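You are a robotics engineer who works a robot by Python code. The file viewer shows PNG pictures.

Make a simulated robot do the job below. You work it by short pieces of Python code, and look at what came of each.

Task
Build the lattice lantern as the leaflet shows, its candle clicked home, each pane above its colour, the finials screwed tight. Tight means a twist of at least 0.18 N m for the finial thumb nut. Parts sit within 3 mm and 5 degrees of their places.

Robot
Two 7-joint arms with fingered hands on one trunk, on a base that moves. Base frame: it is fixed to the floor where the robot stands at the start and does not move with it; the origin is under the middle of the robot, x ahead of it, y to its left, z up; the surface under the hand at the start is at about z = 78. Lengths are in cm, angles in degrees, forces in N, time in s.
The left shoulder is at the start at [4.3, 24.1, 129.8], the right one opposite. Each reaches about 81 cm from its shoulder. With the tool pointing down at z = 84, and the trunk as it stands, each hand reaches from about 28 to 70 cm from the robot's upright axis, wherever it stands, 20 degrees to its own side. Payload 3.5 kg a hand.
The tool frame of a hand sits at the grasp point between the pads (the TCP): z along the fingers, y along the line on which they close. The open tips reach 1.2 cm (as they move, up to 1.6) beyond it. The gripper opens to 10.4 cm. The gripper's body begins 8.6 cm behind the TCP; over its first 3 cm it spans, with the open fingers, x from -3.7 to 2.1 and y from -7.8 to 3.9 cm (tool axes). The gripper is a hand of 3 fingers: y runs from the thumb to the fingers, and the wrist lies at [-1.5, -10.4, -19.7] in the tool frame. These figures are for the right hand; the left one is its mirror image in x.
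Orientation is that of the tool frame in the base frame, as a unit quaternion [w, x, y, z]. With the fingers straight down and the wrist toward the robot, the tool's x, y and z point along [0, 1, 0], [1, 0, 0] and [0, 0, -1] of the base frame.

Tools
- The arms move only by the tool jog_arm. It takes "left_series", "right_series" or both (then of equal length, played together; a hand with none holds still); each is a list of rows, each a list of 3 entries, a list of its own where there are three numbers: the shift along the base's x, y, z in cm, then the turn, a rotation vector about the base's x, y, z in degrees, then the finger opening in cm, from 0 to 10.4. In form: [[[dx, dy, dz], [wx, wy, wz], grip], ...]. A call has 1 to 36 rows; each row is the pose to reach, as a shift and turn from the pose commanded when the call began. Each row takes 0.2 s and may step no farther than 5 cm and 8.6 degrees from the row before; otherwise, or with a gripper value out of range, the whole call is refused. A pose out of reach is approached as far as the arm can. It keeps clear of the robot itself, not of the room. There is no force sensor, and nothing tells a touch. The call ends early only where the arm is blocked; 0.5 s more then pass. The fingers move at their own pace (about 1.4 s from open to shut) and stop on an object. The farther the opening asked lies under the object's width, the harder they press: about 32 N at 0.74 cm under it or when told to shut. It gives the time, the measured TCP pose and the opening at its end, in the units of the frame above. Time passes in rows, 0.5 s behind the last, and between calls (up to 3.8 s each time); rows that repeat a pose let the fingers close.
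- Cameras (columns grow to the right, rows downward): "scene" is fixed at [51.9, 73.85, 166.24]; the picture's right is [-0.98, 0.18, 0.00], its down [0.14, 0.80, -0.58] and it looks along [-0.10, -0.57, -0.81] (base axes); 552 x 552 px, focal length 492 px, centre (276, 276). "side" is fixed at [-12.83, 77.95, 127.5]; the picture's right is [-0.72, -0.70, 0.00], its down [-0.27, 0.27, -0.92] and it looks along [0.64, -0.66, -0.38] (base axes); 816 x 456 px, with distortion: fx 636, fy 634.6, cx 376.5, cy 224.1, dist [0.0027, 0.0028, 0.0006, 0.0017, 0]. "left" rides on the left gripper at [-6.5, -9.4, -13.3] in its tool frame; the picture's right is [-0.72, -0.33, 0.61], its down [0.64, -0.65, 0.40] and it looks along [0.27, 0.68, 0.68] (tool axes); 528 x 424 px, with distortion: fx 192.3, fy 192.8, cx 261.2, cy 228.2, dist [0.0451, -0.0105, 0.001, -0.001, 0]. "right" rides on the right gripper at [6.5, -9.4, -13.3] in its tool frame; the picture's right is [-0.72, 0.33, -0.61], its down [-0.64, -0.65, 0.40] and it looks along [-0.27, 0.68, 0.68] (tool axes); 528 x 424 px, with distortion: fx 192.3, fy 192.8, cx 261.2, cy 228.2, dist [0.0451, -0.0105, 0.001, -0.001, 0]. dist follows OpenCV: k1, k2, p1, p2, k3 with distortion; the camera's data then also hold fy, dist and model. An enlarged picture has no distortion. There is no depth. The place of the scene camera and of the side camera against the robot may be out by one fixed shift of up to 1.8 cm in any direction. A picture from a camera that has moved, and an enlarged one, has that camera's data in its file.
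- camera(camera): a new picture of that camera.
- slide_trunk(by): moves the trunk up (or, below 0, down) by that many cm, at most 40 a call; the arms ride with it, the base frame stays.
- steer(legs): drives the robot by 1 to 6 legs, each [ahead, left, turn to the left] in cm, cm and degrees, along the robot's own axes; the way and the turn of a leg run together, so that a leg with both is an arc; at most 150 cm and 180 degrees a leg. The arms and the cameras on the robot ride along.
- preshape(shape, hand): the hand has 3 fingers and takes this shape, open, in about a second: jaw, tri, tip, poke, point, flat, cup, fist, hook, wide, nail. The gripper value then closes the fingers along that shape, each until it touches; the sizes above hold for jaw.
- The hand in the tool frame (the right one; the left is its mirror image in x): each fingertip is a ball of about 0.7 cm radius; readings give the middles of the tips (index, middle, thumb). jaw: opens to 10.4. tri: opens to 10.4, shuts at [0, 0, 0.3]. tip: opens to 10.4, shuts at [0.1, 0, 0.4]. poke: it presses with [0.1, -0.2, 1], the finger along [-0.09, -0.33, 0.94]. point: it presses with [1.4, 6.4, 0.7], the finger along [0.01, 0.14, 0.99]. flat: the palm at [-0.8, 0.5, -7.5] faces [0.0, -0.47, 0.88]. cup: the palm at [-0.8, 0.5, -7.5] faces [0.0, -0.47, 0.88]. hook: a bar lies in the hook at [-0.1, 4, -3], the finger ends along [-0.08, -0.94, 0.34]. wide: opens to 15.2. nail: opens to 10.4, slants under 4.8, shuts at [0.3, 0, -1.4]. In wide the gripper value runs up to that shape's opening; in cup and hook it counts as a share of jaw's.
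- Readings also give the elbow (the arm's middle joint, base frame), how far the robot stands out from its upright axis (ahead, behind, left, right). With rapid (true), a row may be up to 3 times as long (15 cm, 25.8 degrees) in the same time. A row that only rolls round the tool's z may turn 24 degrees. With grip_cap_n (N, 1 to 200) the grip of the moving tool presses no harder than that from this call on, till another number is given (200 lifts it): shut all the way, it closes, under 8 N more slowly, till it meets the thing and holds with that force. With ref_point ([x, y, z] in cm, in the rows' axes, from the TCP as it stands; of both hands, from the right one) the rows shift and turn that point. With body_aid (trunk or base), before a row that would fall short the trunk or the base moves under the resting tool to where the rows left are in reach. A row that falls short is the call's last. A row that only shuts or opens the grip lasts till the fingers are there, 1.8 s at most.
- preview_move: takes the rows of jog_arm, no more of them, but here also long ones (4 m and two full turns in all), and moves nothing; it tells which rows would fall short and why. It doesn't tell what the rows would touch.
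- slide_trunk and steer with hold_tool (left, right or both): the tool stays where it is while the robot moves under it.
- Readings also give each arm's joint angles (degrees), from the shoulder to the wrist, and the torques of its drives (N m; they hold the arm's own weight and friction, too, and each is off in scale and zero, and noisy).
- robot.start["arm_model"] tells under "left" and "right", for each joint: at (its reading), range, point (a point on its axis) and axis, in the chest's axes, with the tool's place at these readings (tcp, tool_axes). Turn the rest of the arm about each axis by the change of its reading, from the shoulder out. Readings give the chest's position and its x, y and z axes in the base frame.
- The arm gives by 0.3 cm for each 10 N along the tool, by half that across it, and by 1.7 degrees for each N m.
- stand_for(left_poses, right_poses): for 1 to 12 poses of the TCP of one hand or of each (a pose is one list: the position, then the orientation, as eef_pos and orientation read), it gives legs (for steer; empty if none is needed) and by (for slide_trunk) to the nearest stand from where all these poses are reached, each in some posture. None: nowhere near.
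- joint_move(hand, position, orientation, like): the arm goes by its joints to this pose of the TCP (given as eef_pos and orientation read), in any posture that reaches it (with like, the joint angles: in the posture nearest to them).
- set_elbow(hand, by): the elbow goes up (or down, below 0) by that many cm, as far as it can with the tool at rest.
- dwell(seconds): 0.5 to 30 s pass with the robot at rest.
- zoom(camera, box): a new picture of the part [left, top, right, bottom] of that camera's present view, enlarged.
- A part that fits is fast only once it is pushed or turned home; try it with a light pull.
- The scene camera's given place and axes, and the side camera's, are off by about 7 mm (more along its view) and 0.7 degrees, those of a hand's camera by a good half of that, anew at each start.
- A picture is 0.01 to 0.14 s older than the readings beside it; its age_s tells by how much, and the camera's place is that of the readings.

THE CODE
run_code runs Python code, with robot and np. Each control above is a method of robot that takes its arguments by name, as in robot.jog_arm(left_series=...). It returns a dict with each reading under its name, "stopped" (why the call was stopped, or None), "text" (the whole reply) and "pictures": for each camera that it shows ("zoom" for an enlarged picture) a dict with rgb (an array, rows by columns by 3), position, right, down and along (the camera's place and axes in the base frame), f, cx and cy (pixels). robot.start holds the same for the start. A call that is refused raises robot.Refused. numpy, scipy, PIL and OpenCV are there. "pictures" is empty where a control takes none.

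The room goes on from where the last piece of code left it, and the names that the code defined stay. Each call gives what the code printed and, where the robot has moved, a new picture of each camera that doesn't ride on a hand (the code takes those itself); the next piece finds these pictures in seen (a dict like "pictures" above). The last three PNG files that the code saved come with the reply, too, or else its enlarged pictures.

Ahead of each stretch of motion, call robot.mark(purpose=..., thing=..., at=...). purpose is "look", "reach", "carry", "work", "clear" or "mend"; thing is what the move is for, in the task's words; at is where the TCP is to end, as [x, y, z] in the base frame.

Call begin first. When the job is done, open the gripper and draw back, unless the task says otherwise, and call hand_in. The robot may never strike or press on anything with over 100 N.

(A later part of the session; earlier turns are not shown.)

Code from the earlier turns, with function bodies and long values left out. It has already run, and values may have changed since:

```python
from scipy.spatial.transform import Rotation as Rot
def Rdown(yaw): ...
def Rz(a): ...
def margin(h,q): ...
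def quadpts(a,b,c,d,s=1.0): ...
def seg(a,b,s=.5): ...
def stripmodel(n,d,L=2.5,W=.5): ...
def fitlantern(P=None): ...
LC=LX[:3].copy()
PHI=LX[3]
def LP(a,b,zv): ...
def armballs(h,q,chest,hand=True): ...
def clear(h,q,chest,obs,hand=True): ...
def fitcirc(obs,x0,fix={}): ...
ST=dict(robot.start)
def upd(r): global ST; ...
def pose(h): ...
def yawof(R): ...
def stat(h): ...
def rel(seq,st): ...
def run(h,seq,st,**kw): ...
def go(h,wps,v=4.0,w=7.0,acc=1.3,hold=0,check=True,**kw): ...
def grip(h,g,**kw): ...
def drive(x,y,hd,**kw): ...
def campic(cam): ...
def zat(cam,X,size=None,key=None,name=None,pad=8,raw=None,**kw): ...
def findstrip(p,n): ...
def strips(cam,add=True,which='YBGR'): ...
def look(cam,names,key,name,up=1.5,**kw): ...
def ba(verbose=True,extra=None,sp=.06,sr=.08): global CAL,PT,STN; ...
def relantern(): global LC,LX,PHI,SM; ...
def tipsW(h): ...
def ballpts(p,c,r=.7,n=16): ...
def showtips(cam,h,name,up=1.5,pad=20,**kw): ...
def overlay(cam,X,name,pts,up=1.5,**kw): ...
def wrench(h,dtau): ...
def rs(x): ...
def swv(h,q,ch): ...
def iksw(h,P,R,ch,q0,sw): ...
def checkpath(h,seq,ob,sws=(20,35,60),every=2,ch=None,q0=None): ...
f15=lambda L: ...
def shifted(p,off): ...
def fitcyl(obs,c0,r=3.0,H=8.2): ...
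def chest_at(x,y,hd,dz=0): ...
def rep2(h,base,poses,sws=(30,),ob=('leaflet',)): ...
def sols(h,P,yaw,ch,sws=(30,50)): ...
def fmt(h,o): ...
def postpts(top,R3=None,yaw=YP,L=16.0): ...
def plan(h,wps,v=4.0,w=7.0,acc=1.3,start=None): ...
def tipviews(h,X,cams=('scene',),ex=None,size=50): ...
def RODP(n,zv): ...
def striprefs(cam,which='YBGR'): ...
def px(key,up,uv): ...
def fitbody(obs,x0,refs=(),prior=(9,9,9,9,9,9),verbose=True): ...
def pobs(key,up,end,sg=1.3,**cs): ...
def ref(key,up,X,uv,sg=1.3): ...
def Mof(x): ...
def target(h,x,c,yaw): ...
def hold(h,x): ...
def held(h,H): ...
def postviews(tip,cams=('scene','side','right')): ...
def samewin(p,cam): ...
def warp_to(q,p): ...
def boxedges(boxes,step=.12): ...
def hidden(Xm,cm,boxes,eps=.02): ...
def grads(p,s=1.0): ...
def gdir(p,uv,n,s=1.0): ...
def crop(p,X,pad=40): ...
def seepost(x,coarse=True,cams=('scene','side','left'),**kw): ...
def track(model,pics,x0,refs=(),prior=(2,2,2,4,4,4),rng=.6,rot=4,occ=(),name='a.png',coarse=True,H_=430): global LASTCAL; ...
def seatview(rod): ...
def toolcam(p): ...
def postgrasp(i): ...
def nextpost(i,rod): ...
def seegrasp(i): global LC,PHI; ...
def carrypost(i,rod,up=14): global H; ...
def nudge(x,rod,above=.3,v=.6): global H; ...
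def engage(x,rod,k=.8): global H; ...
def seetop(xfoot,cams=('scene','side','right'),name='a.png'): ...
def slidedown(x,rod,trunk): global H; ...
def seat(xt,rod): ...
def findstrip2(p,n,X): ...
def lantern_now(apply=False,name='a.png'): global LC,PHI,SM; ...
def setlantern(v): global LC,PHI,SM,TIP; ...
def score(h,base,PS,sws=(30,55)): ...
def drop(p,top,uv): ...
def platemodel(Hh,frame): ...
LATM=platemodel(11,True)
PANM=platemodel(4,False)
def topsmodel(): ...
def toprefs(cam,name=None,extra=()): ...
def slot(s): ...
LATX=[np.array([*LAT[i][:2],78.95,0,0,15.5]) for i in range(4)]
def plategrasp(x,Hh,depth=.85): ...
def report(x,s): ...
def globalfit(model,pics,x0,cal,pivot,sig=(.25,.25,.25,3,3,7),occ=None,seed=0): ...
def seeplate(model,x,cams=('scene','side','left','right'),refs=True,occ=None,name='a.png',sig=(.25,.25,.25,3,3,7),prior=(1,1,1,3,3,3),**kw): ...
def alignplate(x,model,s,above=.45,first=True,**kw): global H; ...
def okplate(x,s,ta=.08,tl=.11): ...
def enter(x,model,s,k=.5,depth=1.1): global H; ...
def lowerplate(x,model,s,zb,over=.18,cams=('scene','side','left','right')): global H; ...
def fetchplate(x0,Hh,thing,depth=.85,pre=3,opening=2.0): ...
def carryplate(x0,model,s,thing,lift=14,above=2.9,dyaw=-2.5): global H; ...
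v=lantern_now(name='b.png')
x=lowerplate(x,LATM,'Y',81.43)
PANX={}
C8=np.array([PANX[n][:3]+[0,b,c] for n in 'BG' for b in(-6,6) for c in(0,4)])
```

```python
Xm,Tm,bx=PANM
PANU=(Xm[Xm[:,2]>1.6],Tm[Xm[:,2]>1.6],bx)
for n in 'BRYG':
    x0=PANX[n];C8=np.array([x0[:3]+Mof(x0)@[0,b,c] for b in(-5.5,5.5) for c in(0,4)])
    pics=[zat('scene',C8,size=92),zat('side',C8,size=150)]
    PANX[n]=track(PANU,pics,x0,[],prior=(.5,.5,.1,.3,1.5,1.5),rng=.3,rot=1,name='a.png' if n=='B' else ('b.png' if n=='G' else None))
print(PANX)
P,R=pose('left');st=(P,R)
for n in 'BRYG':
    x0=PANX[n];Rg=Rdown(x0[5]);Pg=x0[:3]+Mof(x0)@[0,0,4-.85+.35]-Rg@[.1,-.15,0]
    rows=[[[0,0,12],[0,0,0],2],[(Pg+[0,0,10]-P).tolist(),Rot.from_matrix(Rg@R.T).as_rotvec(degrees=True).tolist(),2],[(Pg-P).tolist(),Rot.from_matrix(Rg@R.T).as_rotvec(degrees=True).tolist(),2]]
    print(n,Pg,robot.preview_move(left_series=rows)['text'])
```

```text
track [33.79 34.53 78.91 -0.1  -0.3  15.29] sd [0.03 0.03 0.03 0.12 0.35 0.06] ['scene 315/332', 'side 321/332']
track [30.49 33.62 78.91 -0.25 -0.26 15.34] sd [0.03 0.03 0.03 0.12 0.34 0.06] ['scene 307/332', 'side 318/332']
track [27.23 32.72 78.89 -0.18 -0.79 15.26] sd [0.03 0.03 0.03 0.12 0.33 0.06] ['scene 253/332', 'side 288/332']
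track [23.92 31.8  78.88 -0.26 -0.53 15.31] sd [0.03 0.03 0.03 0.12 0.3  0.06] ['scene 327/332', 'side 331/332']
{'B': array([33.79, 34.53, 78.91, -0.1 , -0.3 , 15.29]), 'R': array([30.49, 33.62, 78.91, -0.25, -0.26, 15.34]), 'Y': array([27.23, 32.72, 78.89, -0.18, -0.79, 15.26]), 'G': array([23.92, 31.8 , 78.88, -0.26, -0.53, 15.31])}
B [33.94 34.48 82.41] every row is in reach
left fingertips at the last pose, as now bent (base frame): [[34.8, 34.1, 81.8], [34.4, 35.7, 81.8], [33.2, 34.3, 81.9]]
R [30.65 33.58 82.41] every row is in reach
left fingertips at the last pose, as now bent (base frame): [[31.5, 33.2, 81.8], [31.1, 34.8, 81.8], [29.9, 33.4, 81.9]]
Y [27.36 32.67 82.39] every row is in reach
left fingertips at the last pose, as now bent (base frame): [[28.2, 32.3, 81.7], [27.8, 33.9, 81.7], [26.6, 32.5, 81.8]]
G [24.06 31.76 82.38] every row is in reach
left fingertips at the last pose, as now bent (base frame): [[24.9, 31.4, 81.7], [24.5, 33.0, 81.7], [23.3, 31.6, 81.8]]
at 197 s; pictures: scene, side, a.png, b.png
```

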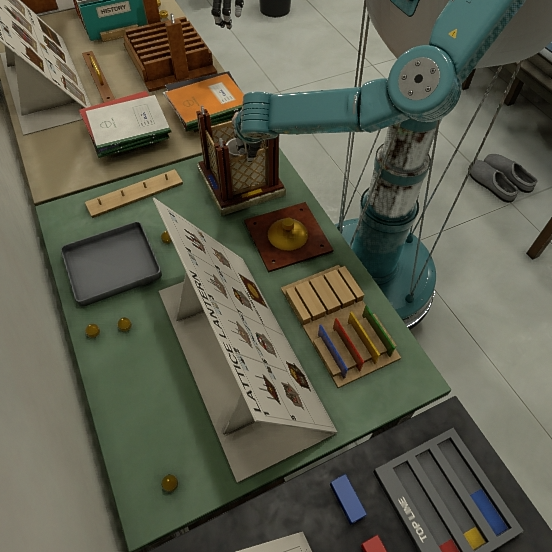

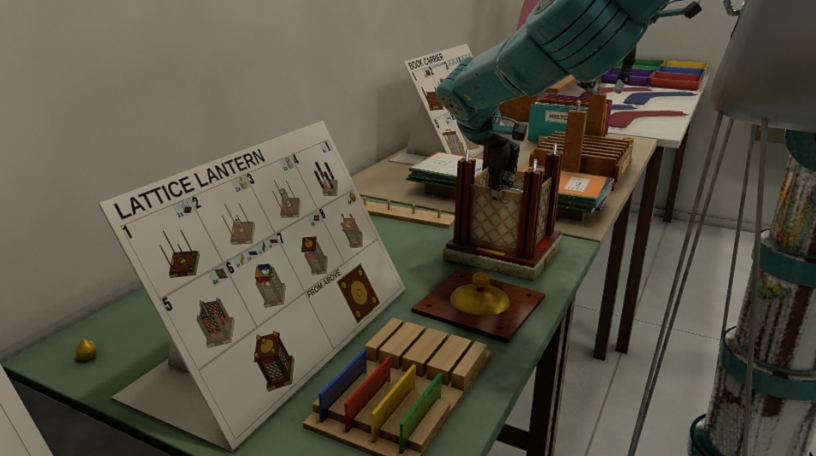

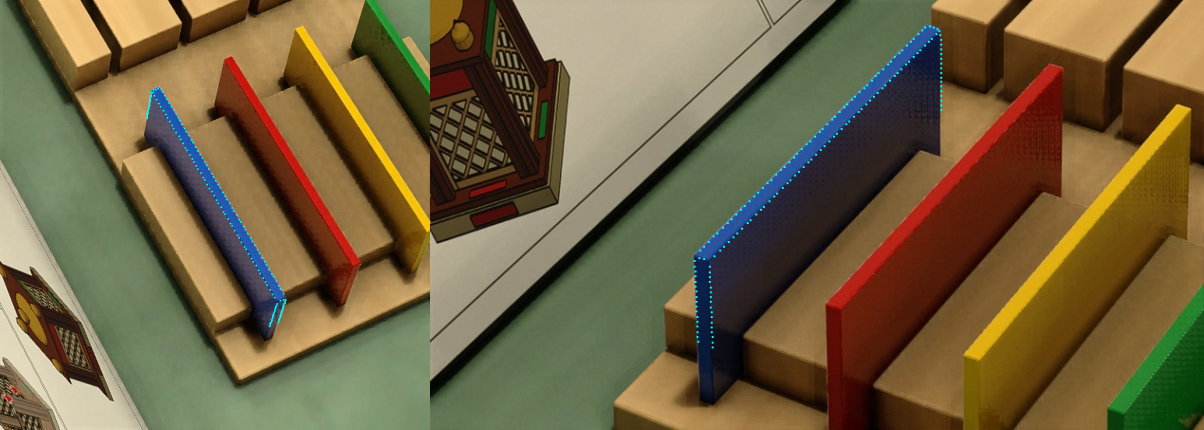

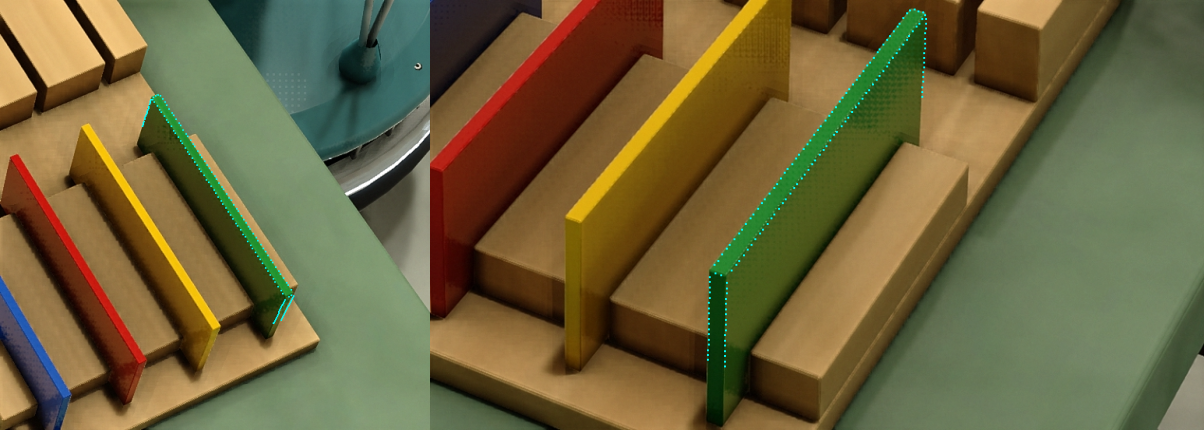

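```python
for n in PANX: PANX[n][3:5]=0;PANX[n][2]=78.92
fetchplate(PANX['B'],4,'blue pane',pre=0)
stat('left')
v=lantern_now(name='b.png')
if np.abs(v-[*LC[:2],PHI]).max()<.15:
    x=carryplate(PANX['B'],PANM,'B','blue pane',lift=10,dyaw=0)
```

```text
rows 26 err [-0.01  0.14  0.14] [-0.09  0.07 -0.18]
plate top in tool [-0.04 -0.18 -0.36]
w 0.01 [[-0.63, 0.66, 0.42], [1.06, 0.69, 0.39], [-0.01, -0.85, 0.36]]
left t 205.0 P [33.96 34.62 82.54] yaw 15.11 ztilt [-0.09  0.07] w 0.01 elbow [8.9, 25.62, 125.12] 
   q [19.8, 50.0, -68.0, 42.8, 51.9, 2.3, 34.9] tau [5.49, 10.69, 2.09, -0.94, 0.15, 0.65, -0.01] 
   tips [[-0.63, 0.66, 0.42], [1.06, 0.69, 0.39], [-0.01, -0.85, 0.36]] chest [0.52, -20.03, 144.95] base [0.11, -19.95, 1.8]
lantern [ 44.38 -15.28  13.88] moved [ 0.  0. -0.] ['Y', 'B'] 0.02
rows 21 err [-0.02 -0.02 -0.19] [-0.09  0.07  0.16]
left t 209.4 P [ 50.12 -13.79 102.95] yaw 13.56 ztilt [-0.16 -0.02] w 0.01 elbow [18.96, 3.63, 119.77] 
   q [31.5, 2.4, -46.4, 81.2, -7.2, -80.9, 57.3] tau [8.85, -2.57, 2.02, 5.14, -0.64, 0.54, 0.03] 
   tips [[-0.68, 0.56, 0.37], [1.13, 0.57, 0.39], [-0.01, -0.85, 0.36]] chest [0.59, -20.01, 144.91] base [0.11, -19.95, 1.8]
track [ 49.85 -14.07  99.49  -1.74   2.65  14.69] sd [0.01 0.02 0.01 0.1  0.16 0.07] ['scene 262/407', 'side 325/406', 'left 275/406', 'right 333/406']
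B corners (across, along, up): [-0.06 -0.18  2.96] [-0.27 -0.18  2.78] lean,roll [2.99 1.07 0.  ] dyaw 1.12
at 209 s; pictures: scene, side, b.png, a.png
```

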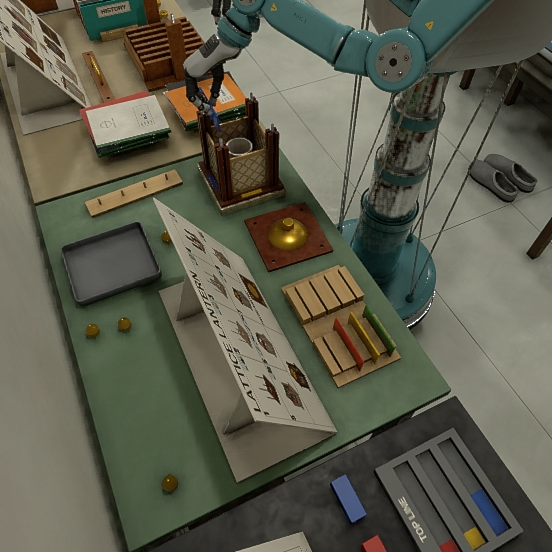

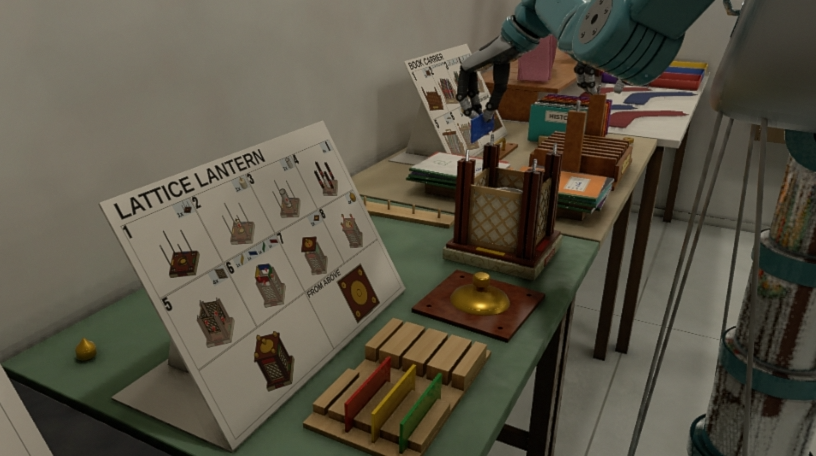

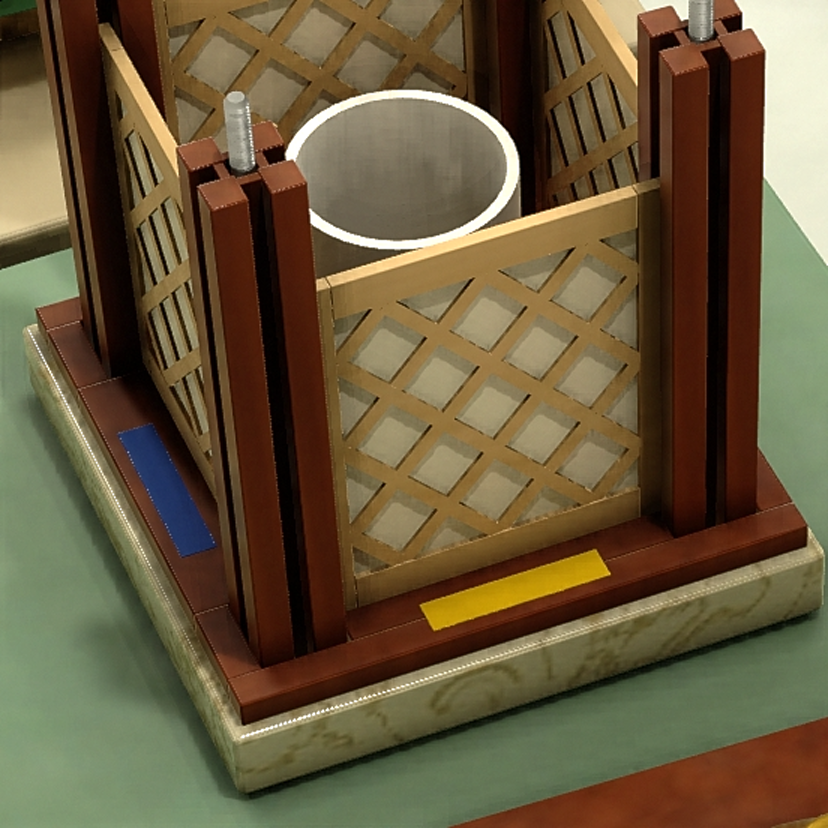

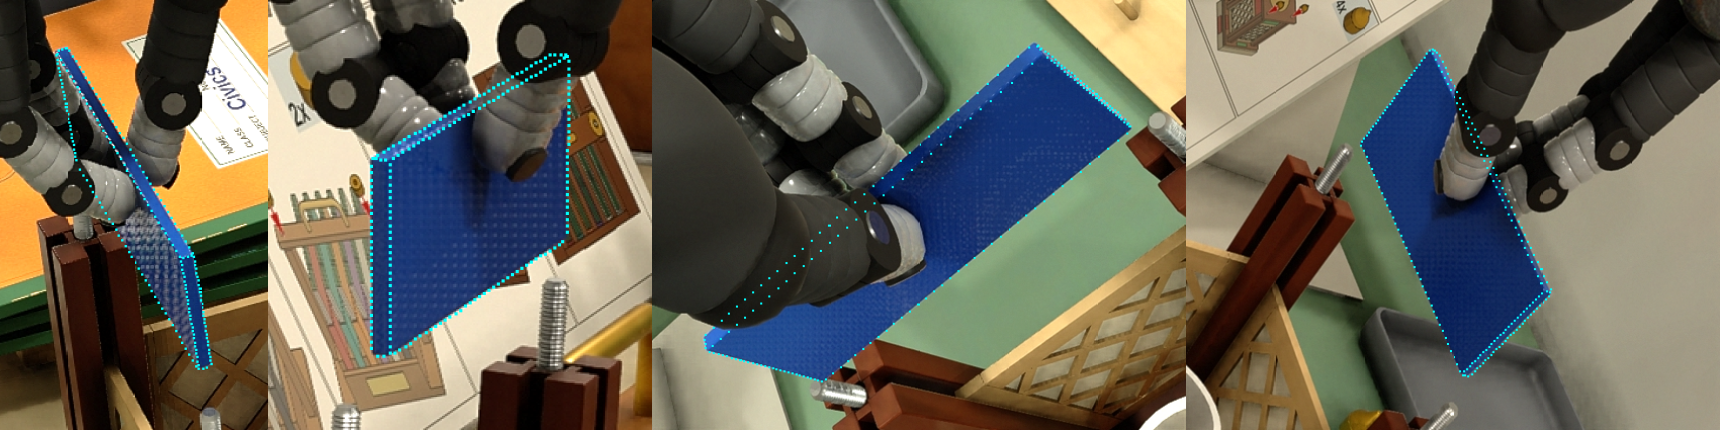

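```python
x=alignplate(x,PANM,'B',above=.4)
print(okplate(x,'B'))
if okplate(x,'B',.12,.14): x=enter(x,PANM,'B',k=.8)
```

```text
rows 7 err [0.12 0.01 0.05] [ 0.13  0.2  -0.1 ]
track [ 50.03 -13.86  97.16  -0.18   0.19  13.42] sd [0.01 0.01 0.01 0.1  0.17 0.07] ['scene 276/406', 'side 287/406', 'left 279/406', 'right 319/406']
B corners (across, along, up): [ 0.04 -0.01  0.55] [ 0.07 -0.01  0.53] lean,roll [0.22 0.13 0.  ] dyaw -0.15
w 0.01 [[-0.68, 0.56, 0.37], [1.13, 0.57, 0.39], [-0.01, -0.85, 0.36]]
True
rows 4 err [-0.07 -0.2   0.16] [-0.14 -0.18 -0.08]
F [ 0.38  0.36 -0.1 ]
track [ 50.01 -13.88  95.54  -0.09   0.16  13.26] sd [0.01 0.02 0.02 0.11 0.19 0.08] ['scene 235/367', 'side 252/360', 'left 229/375', 'right 303/364']
B corners (across, along, up): [ 0.01 -0.03 -1.08] [ 0.06 -0.03 -1.09] lean,roll [0.17 0.05 0.  ] dyaw -0.31
slip -0.14100395238804708
at 212 s; pictures: scene, side, a.png
```

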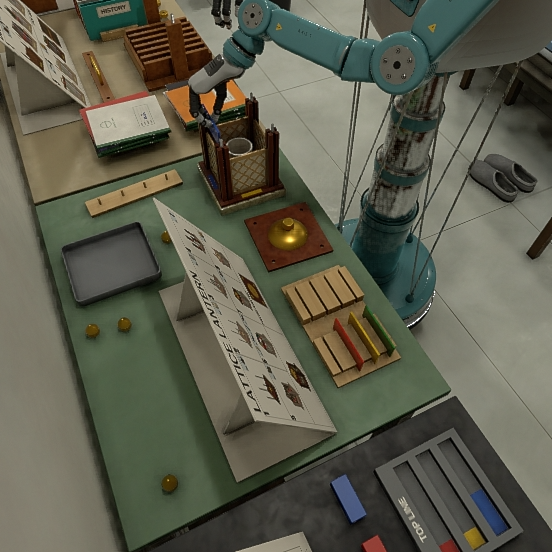

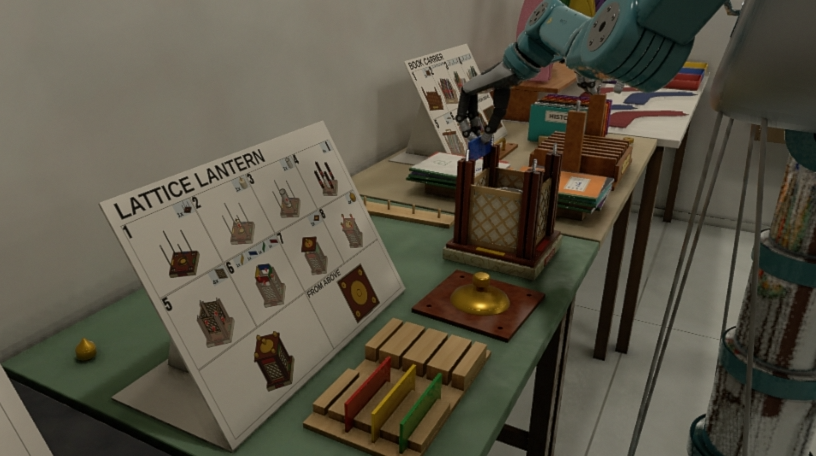

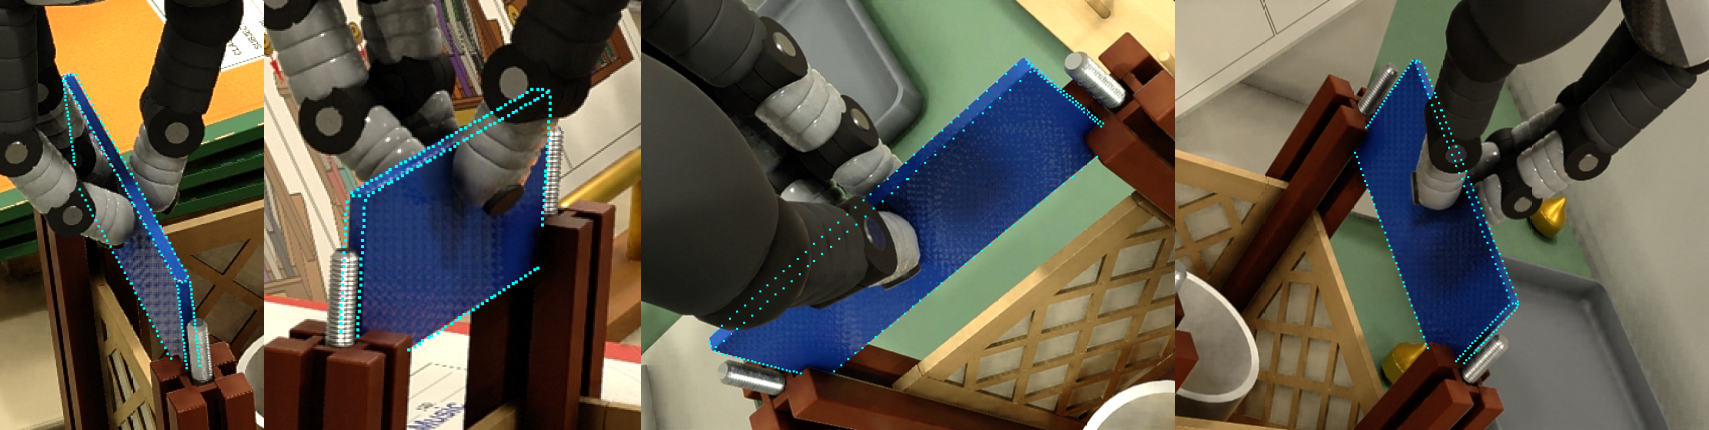

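```python
x=lowerplate(x,PANM,'B',92.43,over=.12)
```

```text
rows 4 err [-0.17  0.08  0.14] [-0.12 -0.42  0.16]
F [0.15 1.16 4.53]
track [ 49.96 -13.91  92.45   0.02  -1.2   13.71] sd [0.02 0.02 0.02 0.13 0.18 0.13] ['scene 182/287', 'side 149/224', 'left 161/234', 'right 177/227']
bottom z 92.45 want 92.43 by arm 92.45
at 213 s; pictures: scene, side, a.png
```

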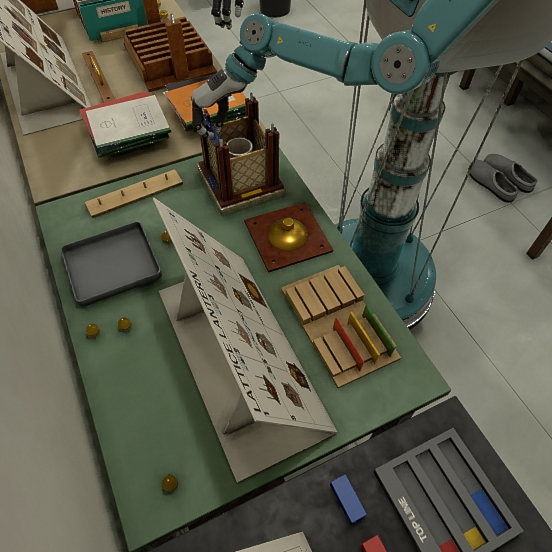

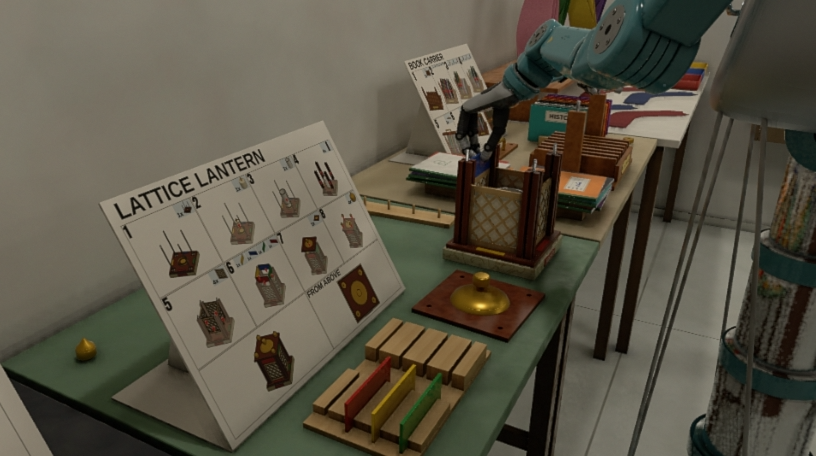

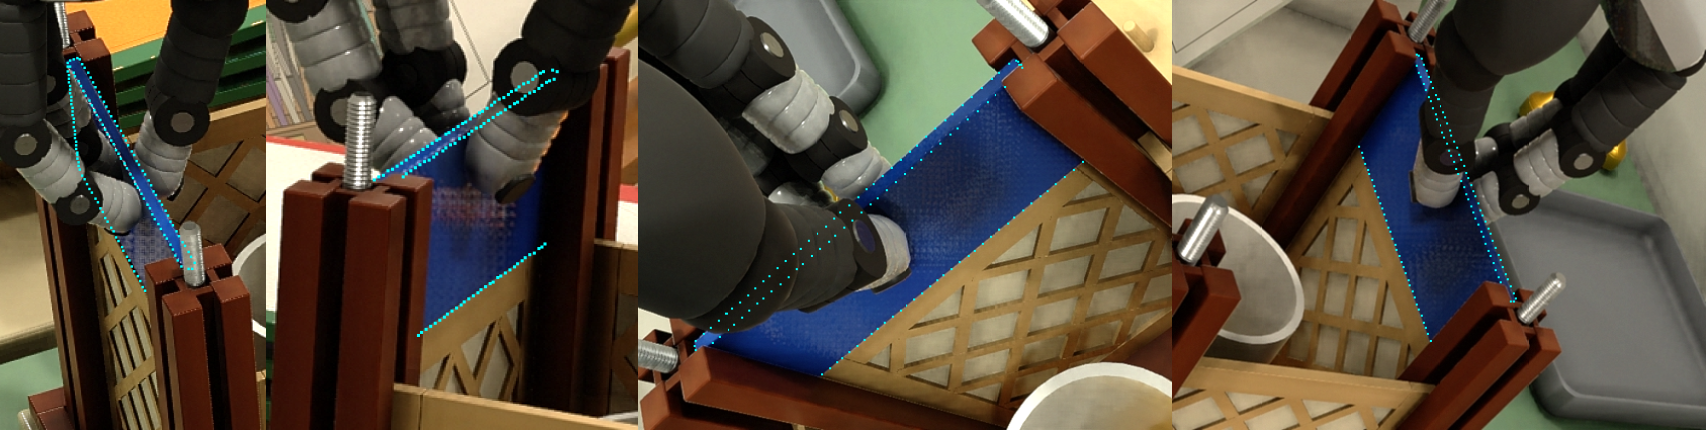

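```python
fetchplate(PANX['R'],4,'red pane',pre=0)
v=lantern_now(name='b.png')
if np.abs(v-[*LC[:2],PHI]).max()<.15:
    x=carryplate(PANX['R'],PANM,'R','red pane',lift=10,dyaw=0)
```

```text
rows 22 err [0.03 0.49 0.05] [ 0.09 -0.07  0.1 ]
plate top in tool [-0.36 -0.31 -0.45]
w 0.01 [[-0.62, 0.66, 0.46], [1.09, 0.52, 0.42], [0.06, -1.03, 0.28]]
lantern [ 44.38 -15.28  13.88] moved [ 0.  0. -0.] ['Y', 'B'] 0.02
rows 21 err [ 0.06 -0.26  0.03] [ 0.1   0.5  -0.25]
left t 224.9 P [ 38.93 -16.53 103.12] yaw 13.90 ztilt [-0.43  0.19] w 0.0 elbow [12.29, 4.06, 116.06] 
   q [17.8, 3.9, -53.1, 102.0, -17.2, -93.5, 62.3] tau [6.07, -3.26, 1.15, 5.44, -0.66, 0.43, 0.0] 
   tips [[-0.61, 0.71, 0.39], [1.07, 0.38, 0.39], [-0.12, -0.88, 0.27]] chest [0.6, -20.0, 144.92] base [0.11, -19.95, 1.8]
track [ 38.69 -16.87  99.53   0.37   2.78  24.33] sd [0.01 0.02 0.01 0.1  0.15 0.07] ['scene 194/406', 'side 311/406', 'left 299/406', 'right 281/406']
R corners (across, along, up): [ 0.89 -0.09  2.78] [-0.93 -0.26  3.04] lean,roll [ 2.61 -1.04  0.  ] dyaw 10.28
at 225 s; pictures: scene, side, b.png, a.png
```

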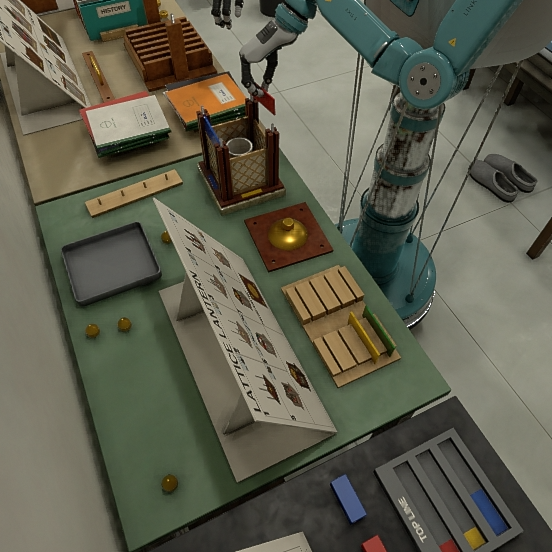

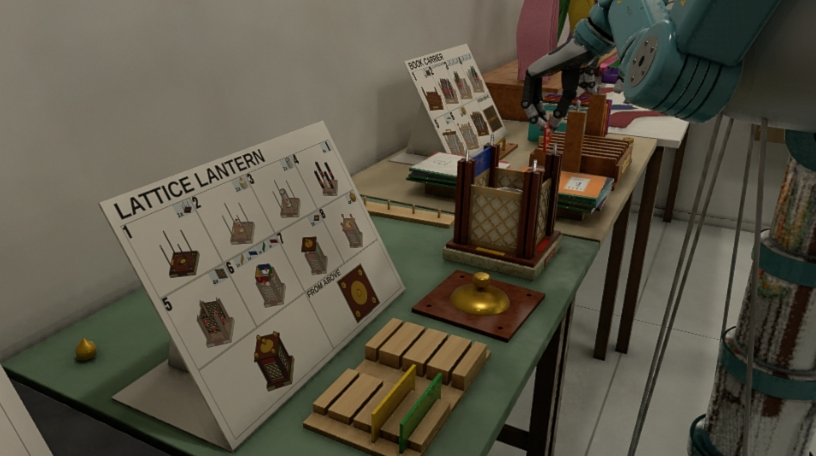

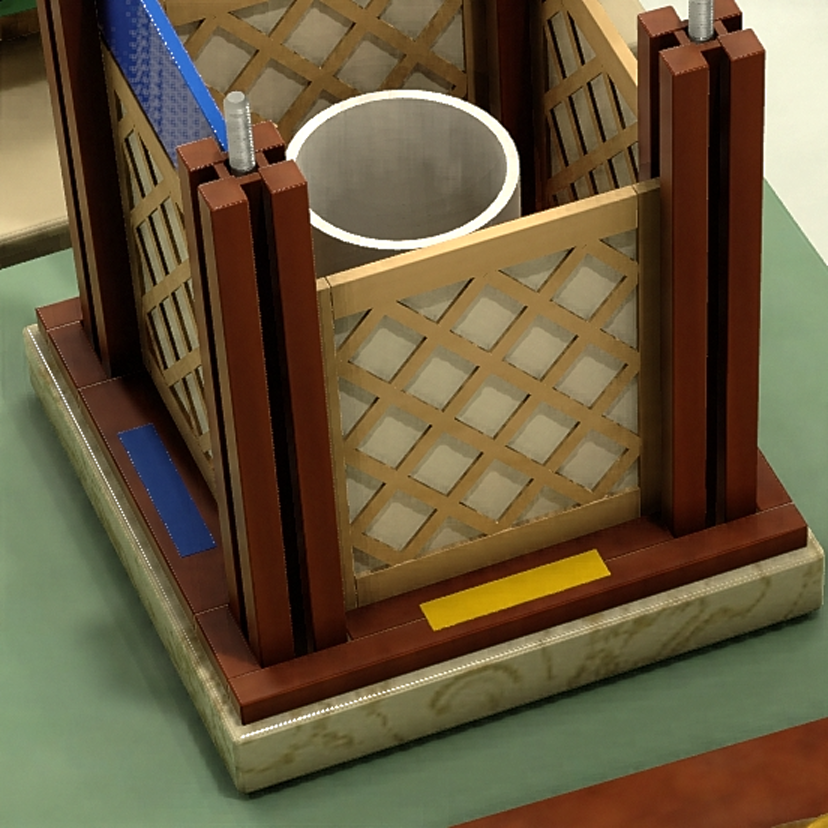

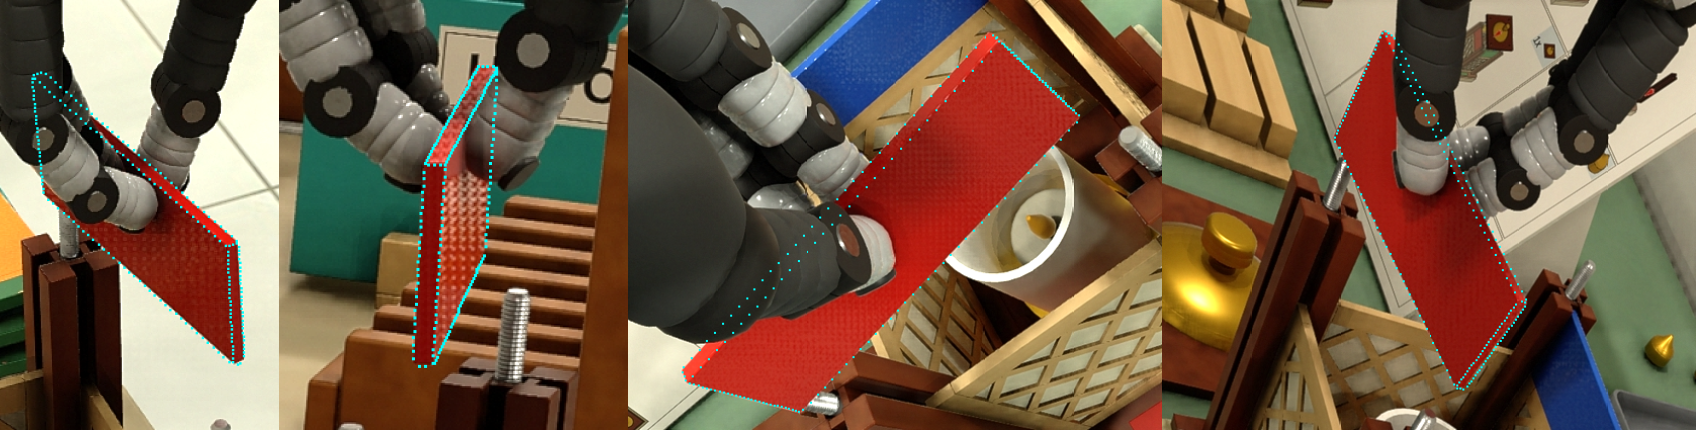

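```python
x=alignplate(x,PANM,'R',above=.4)
print(okplate(x,'R'))
if okplate(x,'R',.12,.14): x=enter(x,PANM,'R',k=.8)
```

```text
rows 11 err [-0.02  0.02 -0.09] [ 0.2  -0.49 -0.12]
track [ 38.72 -16.62  97.     0.36  -0.45  14.06] sd [0.01 0.02 0.02 0.12 0.17 0.08] ['scene 221/406', 'side 285/406', 'left 184/354', 'right 257/406']
R corners (across, along, up): [0.07 0.05 0.36] [0.07 0.05 0.4 ] lean,roll [-0.52 -0.24  0.  ] dyaw 0.01
w 0.0 [[-0.61, 0.71, 0.39], [1.07, 0.38, 0.39], [-0.12, -0.88, 0.27]]
True
rows 4 err [-0.2  -0.1  -0.05] [-0.09  0.08  0.16]
F [ 1.24  0.42 -0.65]
track [ 38.61 -16.66  95.52   0.93  -0.81  14.07] sd [0.01 0.02 0.01 0.11 0.18 0.08] ['scene 231/376', 'side 231/360', 'left 223/322', 'right 243/361']
R corners (across, along, up): [-0.04  0.05 -1.16] [-0.05  0.05 -1.04] lean,roll [-1.02 -0.71  0.  ] dyaw 0.02
slip 0.05338362876386782
at 229 s; pictures: scene, side, a.png
```

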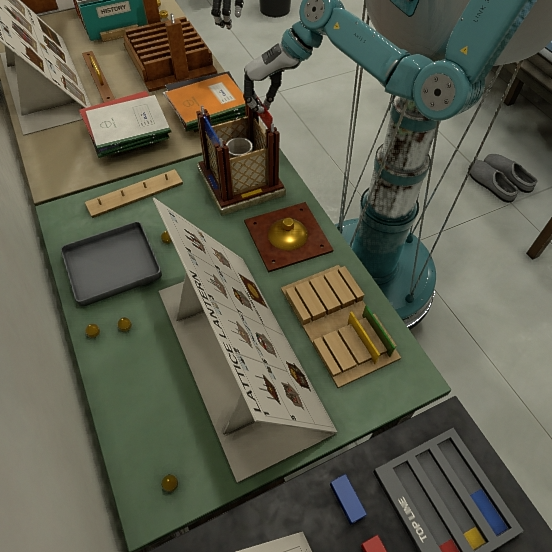

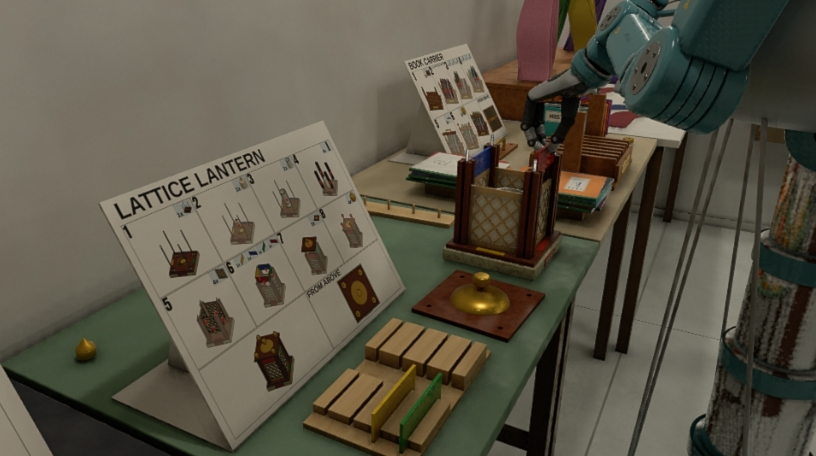

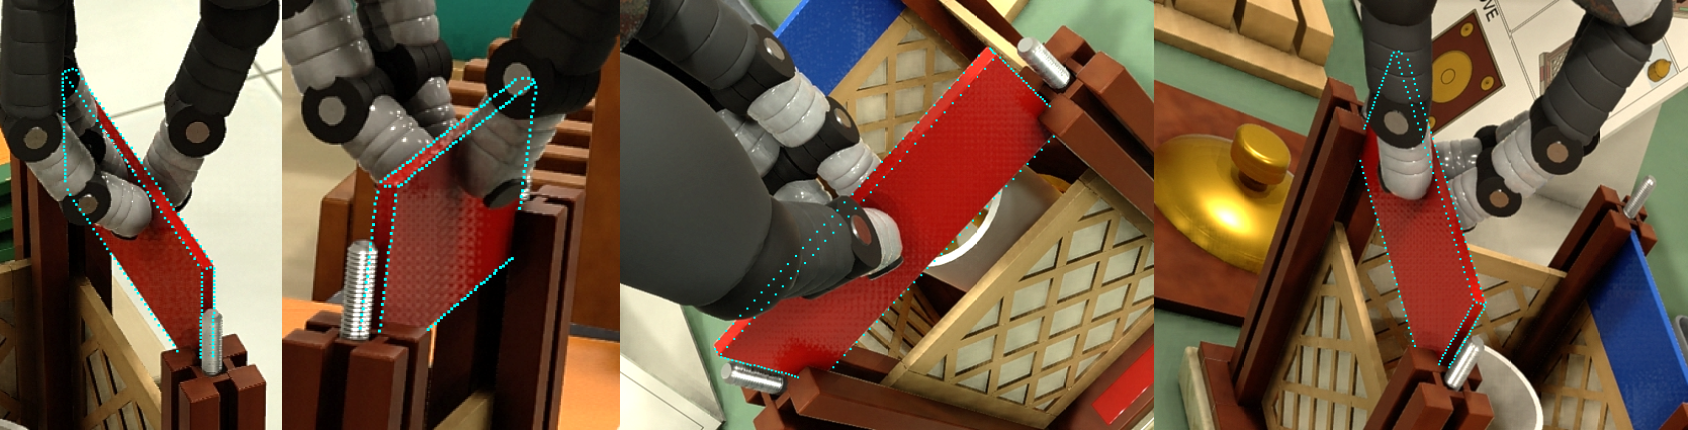

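```python
x=lowerplate(x,PANM,'R',92.43,over=.12)
```

```text
rows 4 err [-0.07 -0.05  0.17] [-0.08  0.29 -0.01]
F [-1.35  1.11  5.03]
track [ 38.69 -16.76  92.34   0.04  -0.93  14.52] sd [0.02 0.02 0.02 0.21 0.19 0.15] ['scene 162/225', 'side 166/252', 'left 138/231', 'right 142/224']
bottom z 92.34 want 92.43 by arm 92.48
at 230 s; pictures: scene, side, a.png
```

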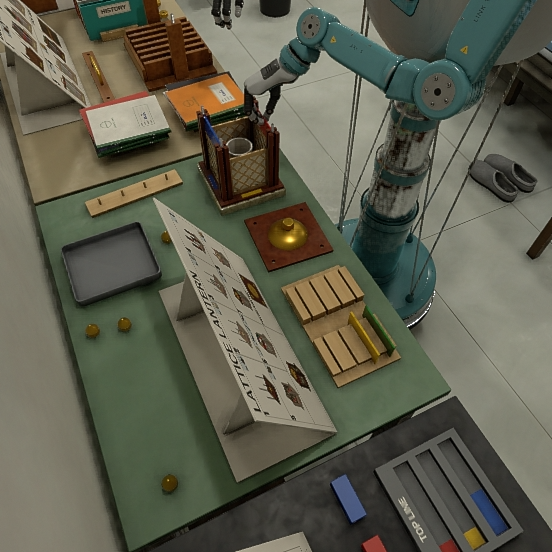

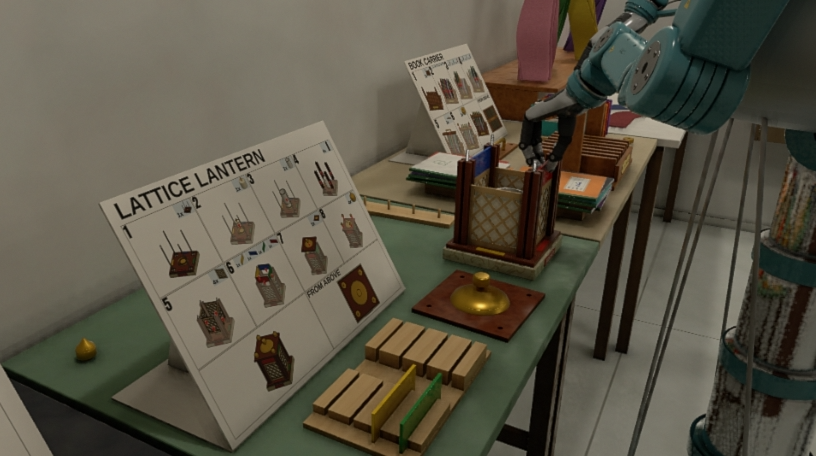

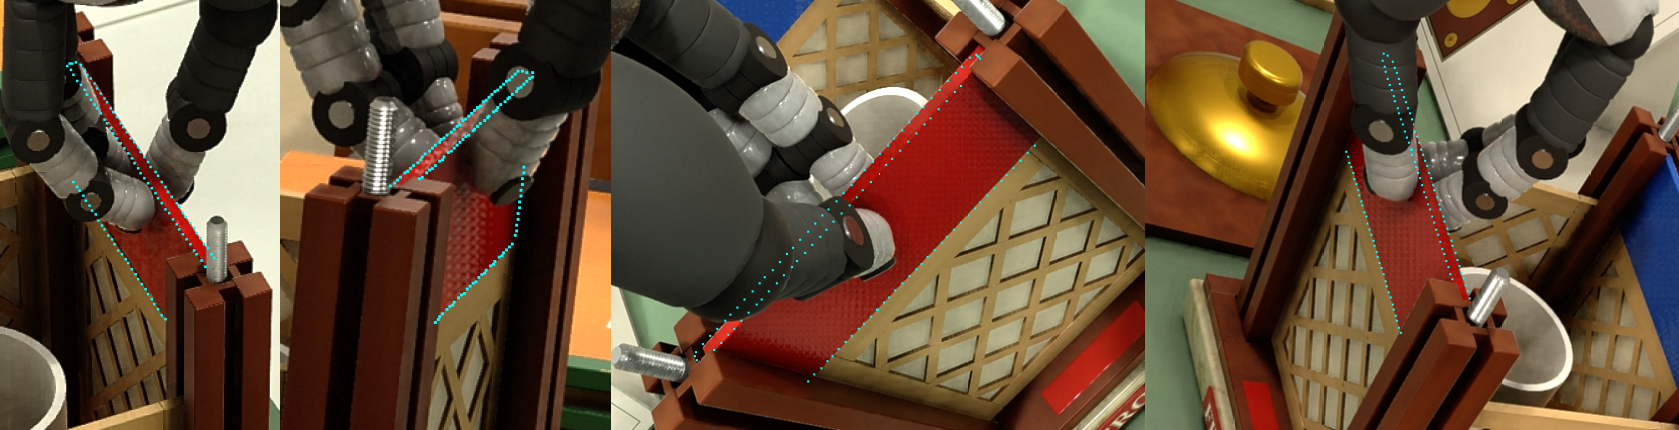

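```python
fetchplate(PANX['Y'],4,'yellow pane',pre=0)
v=lantern_now(name=None)
if np.abs(v-[*LC[:2],PHI]).max()<.15:
    x=carryplate(PANX['Y'],PANM,'Y','yellow pane',lift=10,dyaw=0)
```

```text
rows 22 err [ 0.43  0.22 -0.03] [-0.    0.   -0.14]
plate top in tool [ 0.   -0.63 -0.53]
Traceback (most recent call last):
  File "code129", line 1, in <module>
    fetchplate(PANX['Y'],4,'yellow pane',pre=0)
    ~~~~~~~~~~^^^^^^^^^^^^^^^^^^^^^^^^^^^^^^^^^
  File "code106", line 10, in fetchplate
    if abs(t[1]+.15)>.45: raise RuntimeError('off')
                          ^^^^^^^^^^^^^^^^^^^^^^^^^
RuntimeError: off
at 236 s; pictures: scene, side
```

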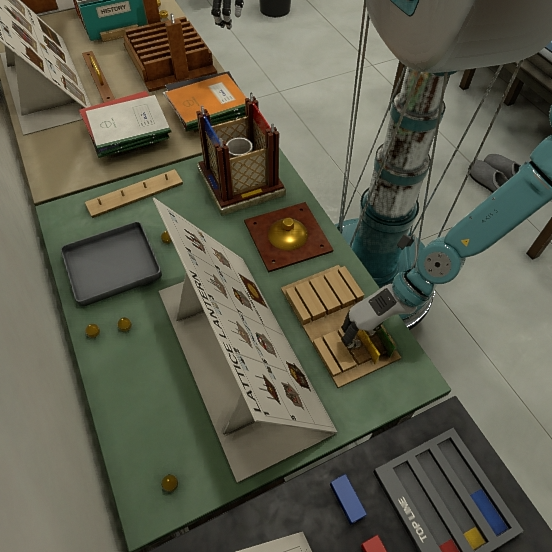

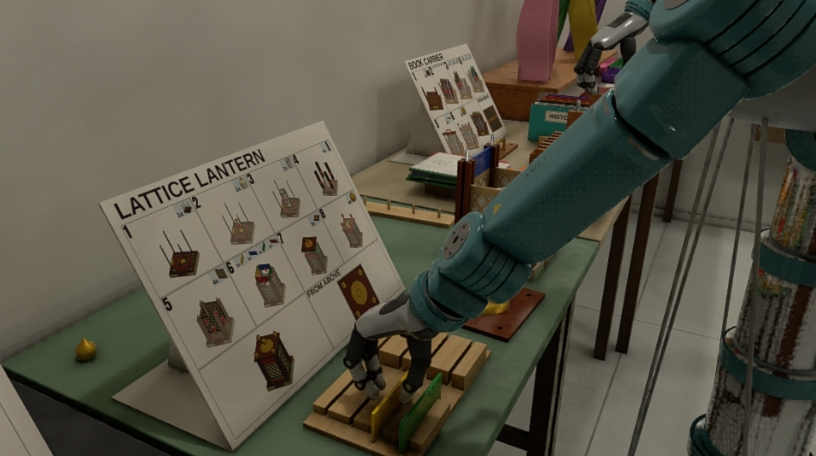

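```python
P,R=pose('left');x0=PANX['Y'];t=R.T@(x0[:3]+[0,0,4]-P)
go('left',[dict(P=P+R@[0,(t[1]+.15)*.9,0],v=.4)])
P,R=pose('left');print(R.T@(x0[:3]+[0,0,4]-P))
grip('left',0,grip_cap_n=5);print('w',ST['left_width'],ST['left_fingertips'])
v=lantern_now(name=None)
if np.abs(v-[*LC[:2],PHI]).max()<.15:
    x=carryplate(PANX['Y'],PANM,'Y','yellow pane',lift=10,dyaw=0)
```

```text
rows 2 err [-0.26 -0.06  0.2 ] [ 0.09 -0.07  0.16]
[-0.01  0.06 -0.33]
w 0.01 [[-0.64, 0.83, 0.46], [1.08, 0.91, 0.37], [0.08, -0.72, 0.33]]
lantern [ 44.38 -15.28  13.88] moved [ 0.  0. -0.] ['Y', 'B'] 0.02
rows 22 err [ 0.25  0.13 -0.1 ] [-0.28  0.16  0.31]
left t 242.5 P [ 43.19  -9.45 103.08] yaw -75.29 ztilt [-0.07 -0.36] w 0.01 elbow [20.72, 18.96, 126.67] 
   q [45.1, 33.1, -64.6, 87.1, 75.7, -54.1, -38.2] tau [9.12, 2.4, 4.1, 3.23, 0.55, 0.56, -0.01] 
   tips [[-0.64, 0.71, 0.39], [1.08, 0.91, 0.37], [0.08, -0.72, 0.33]] chest [0.63, -20.05, 145.0] base [0.11, -19.95, 1.8]
track [ 43.16  -9.59  99.66   1.59  -0.26 -76.37] sd [0.01 0.02 0.01 0.21 0.1  0.11] ['scene 298/406', 'side 311/407', 'left 256/406', 'right 233/406']
Y corners (across, along, up): [-0.07  0.23  2.99] [0.07 0.23 3.1 ] lean,roll [ 1.48 -0.65  0.  ] dyaw -0.74
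at 243 s; pictures: scene, side
```

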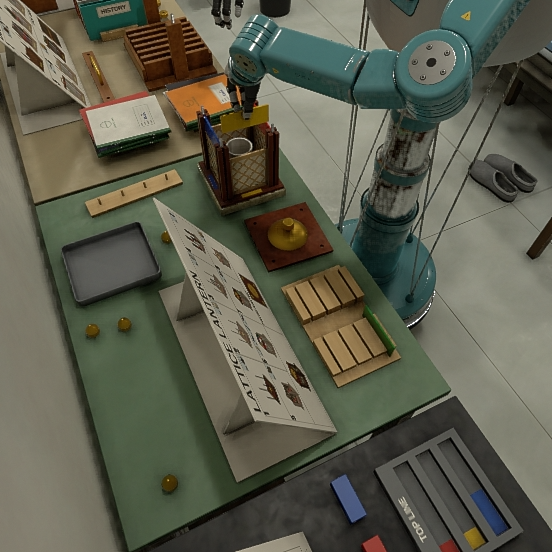

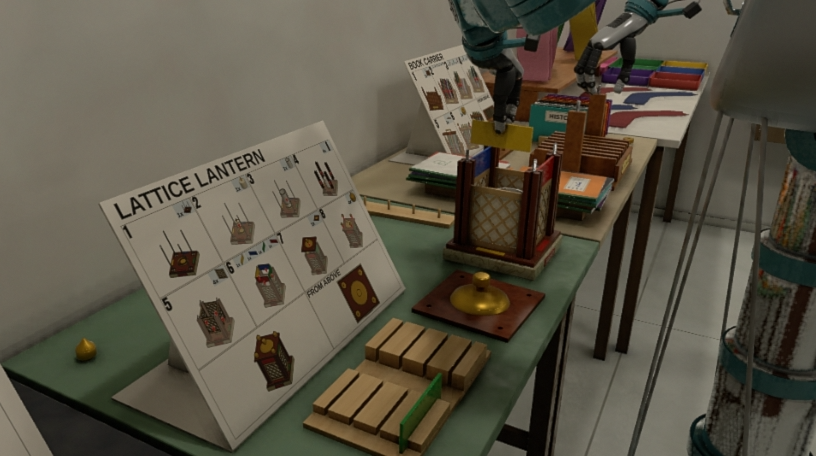

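```python
x=alignplate(x,PANM,'Y',above=.4)
print(okplate(x,'Y'))
if okplate(x,'Y',.12,.14): x=enter(x,PANM,'Y',k=.8)
x0=PANX['G'];C8=np.array([x0[:3]+Mof(x0)@[0,b,c] for b in(-5.5,5.5) for c in(0,4)])
pics=[zat('scene',C8,size=92),zat('side',C8,size=150)]
xg=track(PANU,pics,x0,[],prior=(.5,.5,.1,.3,1.5,1.5),rng=.3,rot=1,name='b.png');print(xg-x0)
```

```text
rows 6 err [-0.32 -0.15  0.14] [ 0.11 -0.32  0.18]
track [ 42.94  -9.57  97.14   1.01  -2.14 -75.1 ] sd [0.01 0.02 0.01 0.2  0.1  0.11] ['scene 290/406', 'side 294/407', 'left 289/406', 'right 245/406']
Y corners (across, along, up): [-0.04  0.03  0.31] [-0.13  0.02  0.73] lean,roll [ 0.44 -2.32  0.  ] dyaw 0.52
w 0.01 [[-0.58, 0.79, 0.4], [1.17, 0.79, 0.32], [0.08, -0.72, 0.33]]
False
track [23.92 31.8  78.88 -0.31 -0.56 15.29] sd [0.03 0.03 0.03 0.12 0.31 0.06] ['scene 310/332', 'side 332/332']
[ 0.   -0.01 -0.04 -0.31 -0.56 -0.02]
at 244 s; pictures: scene, side, b.png
```

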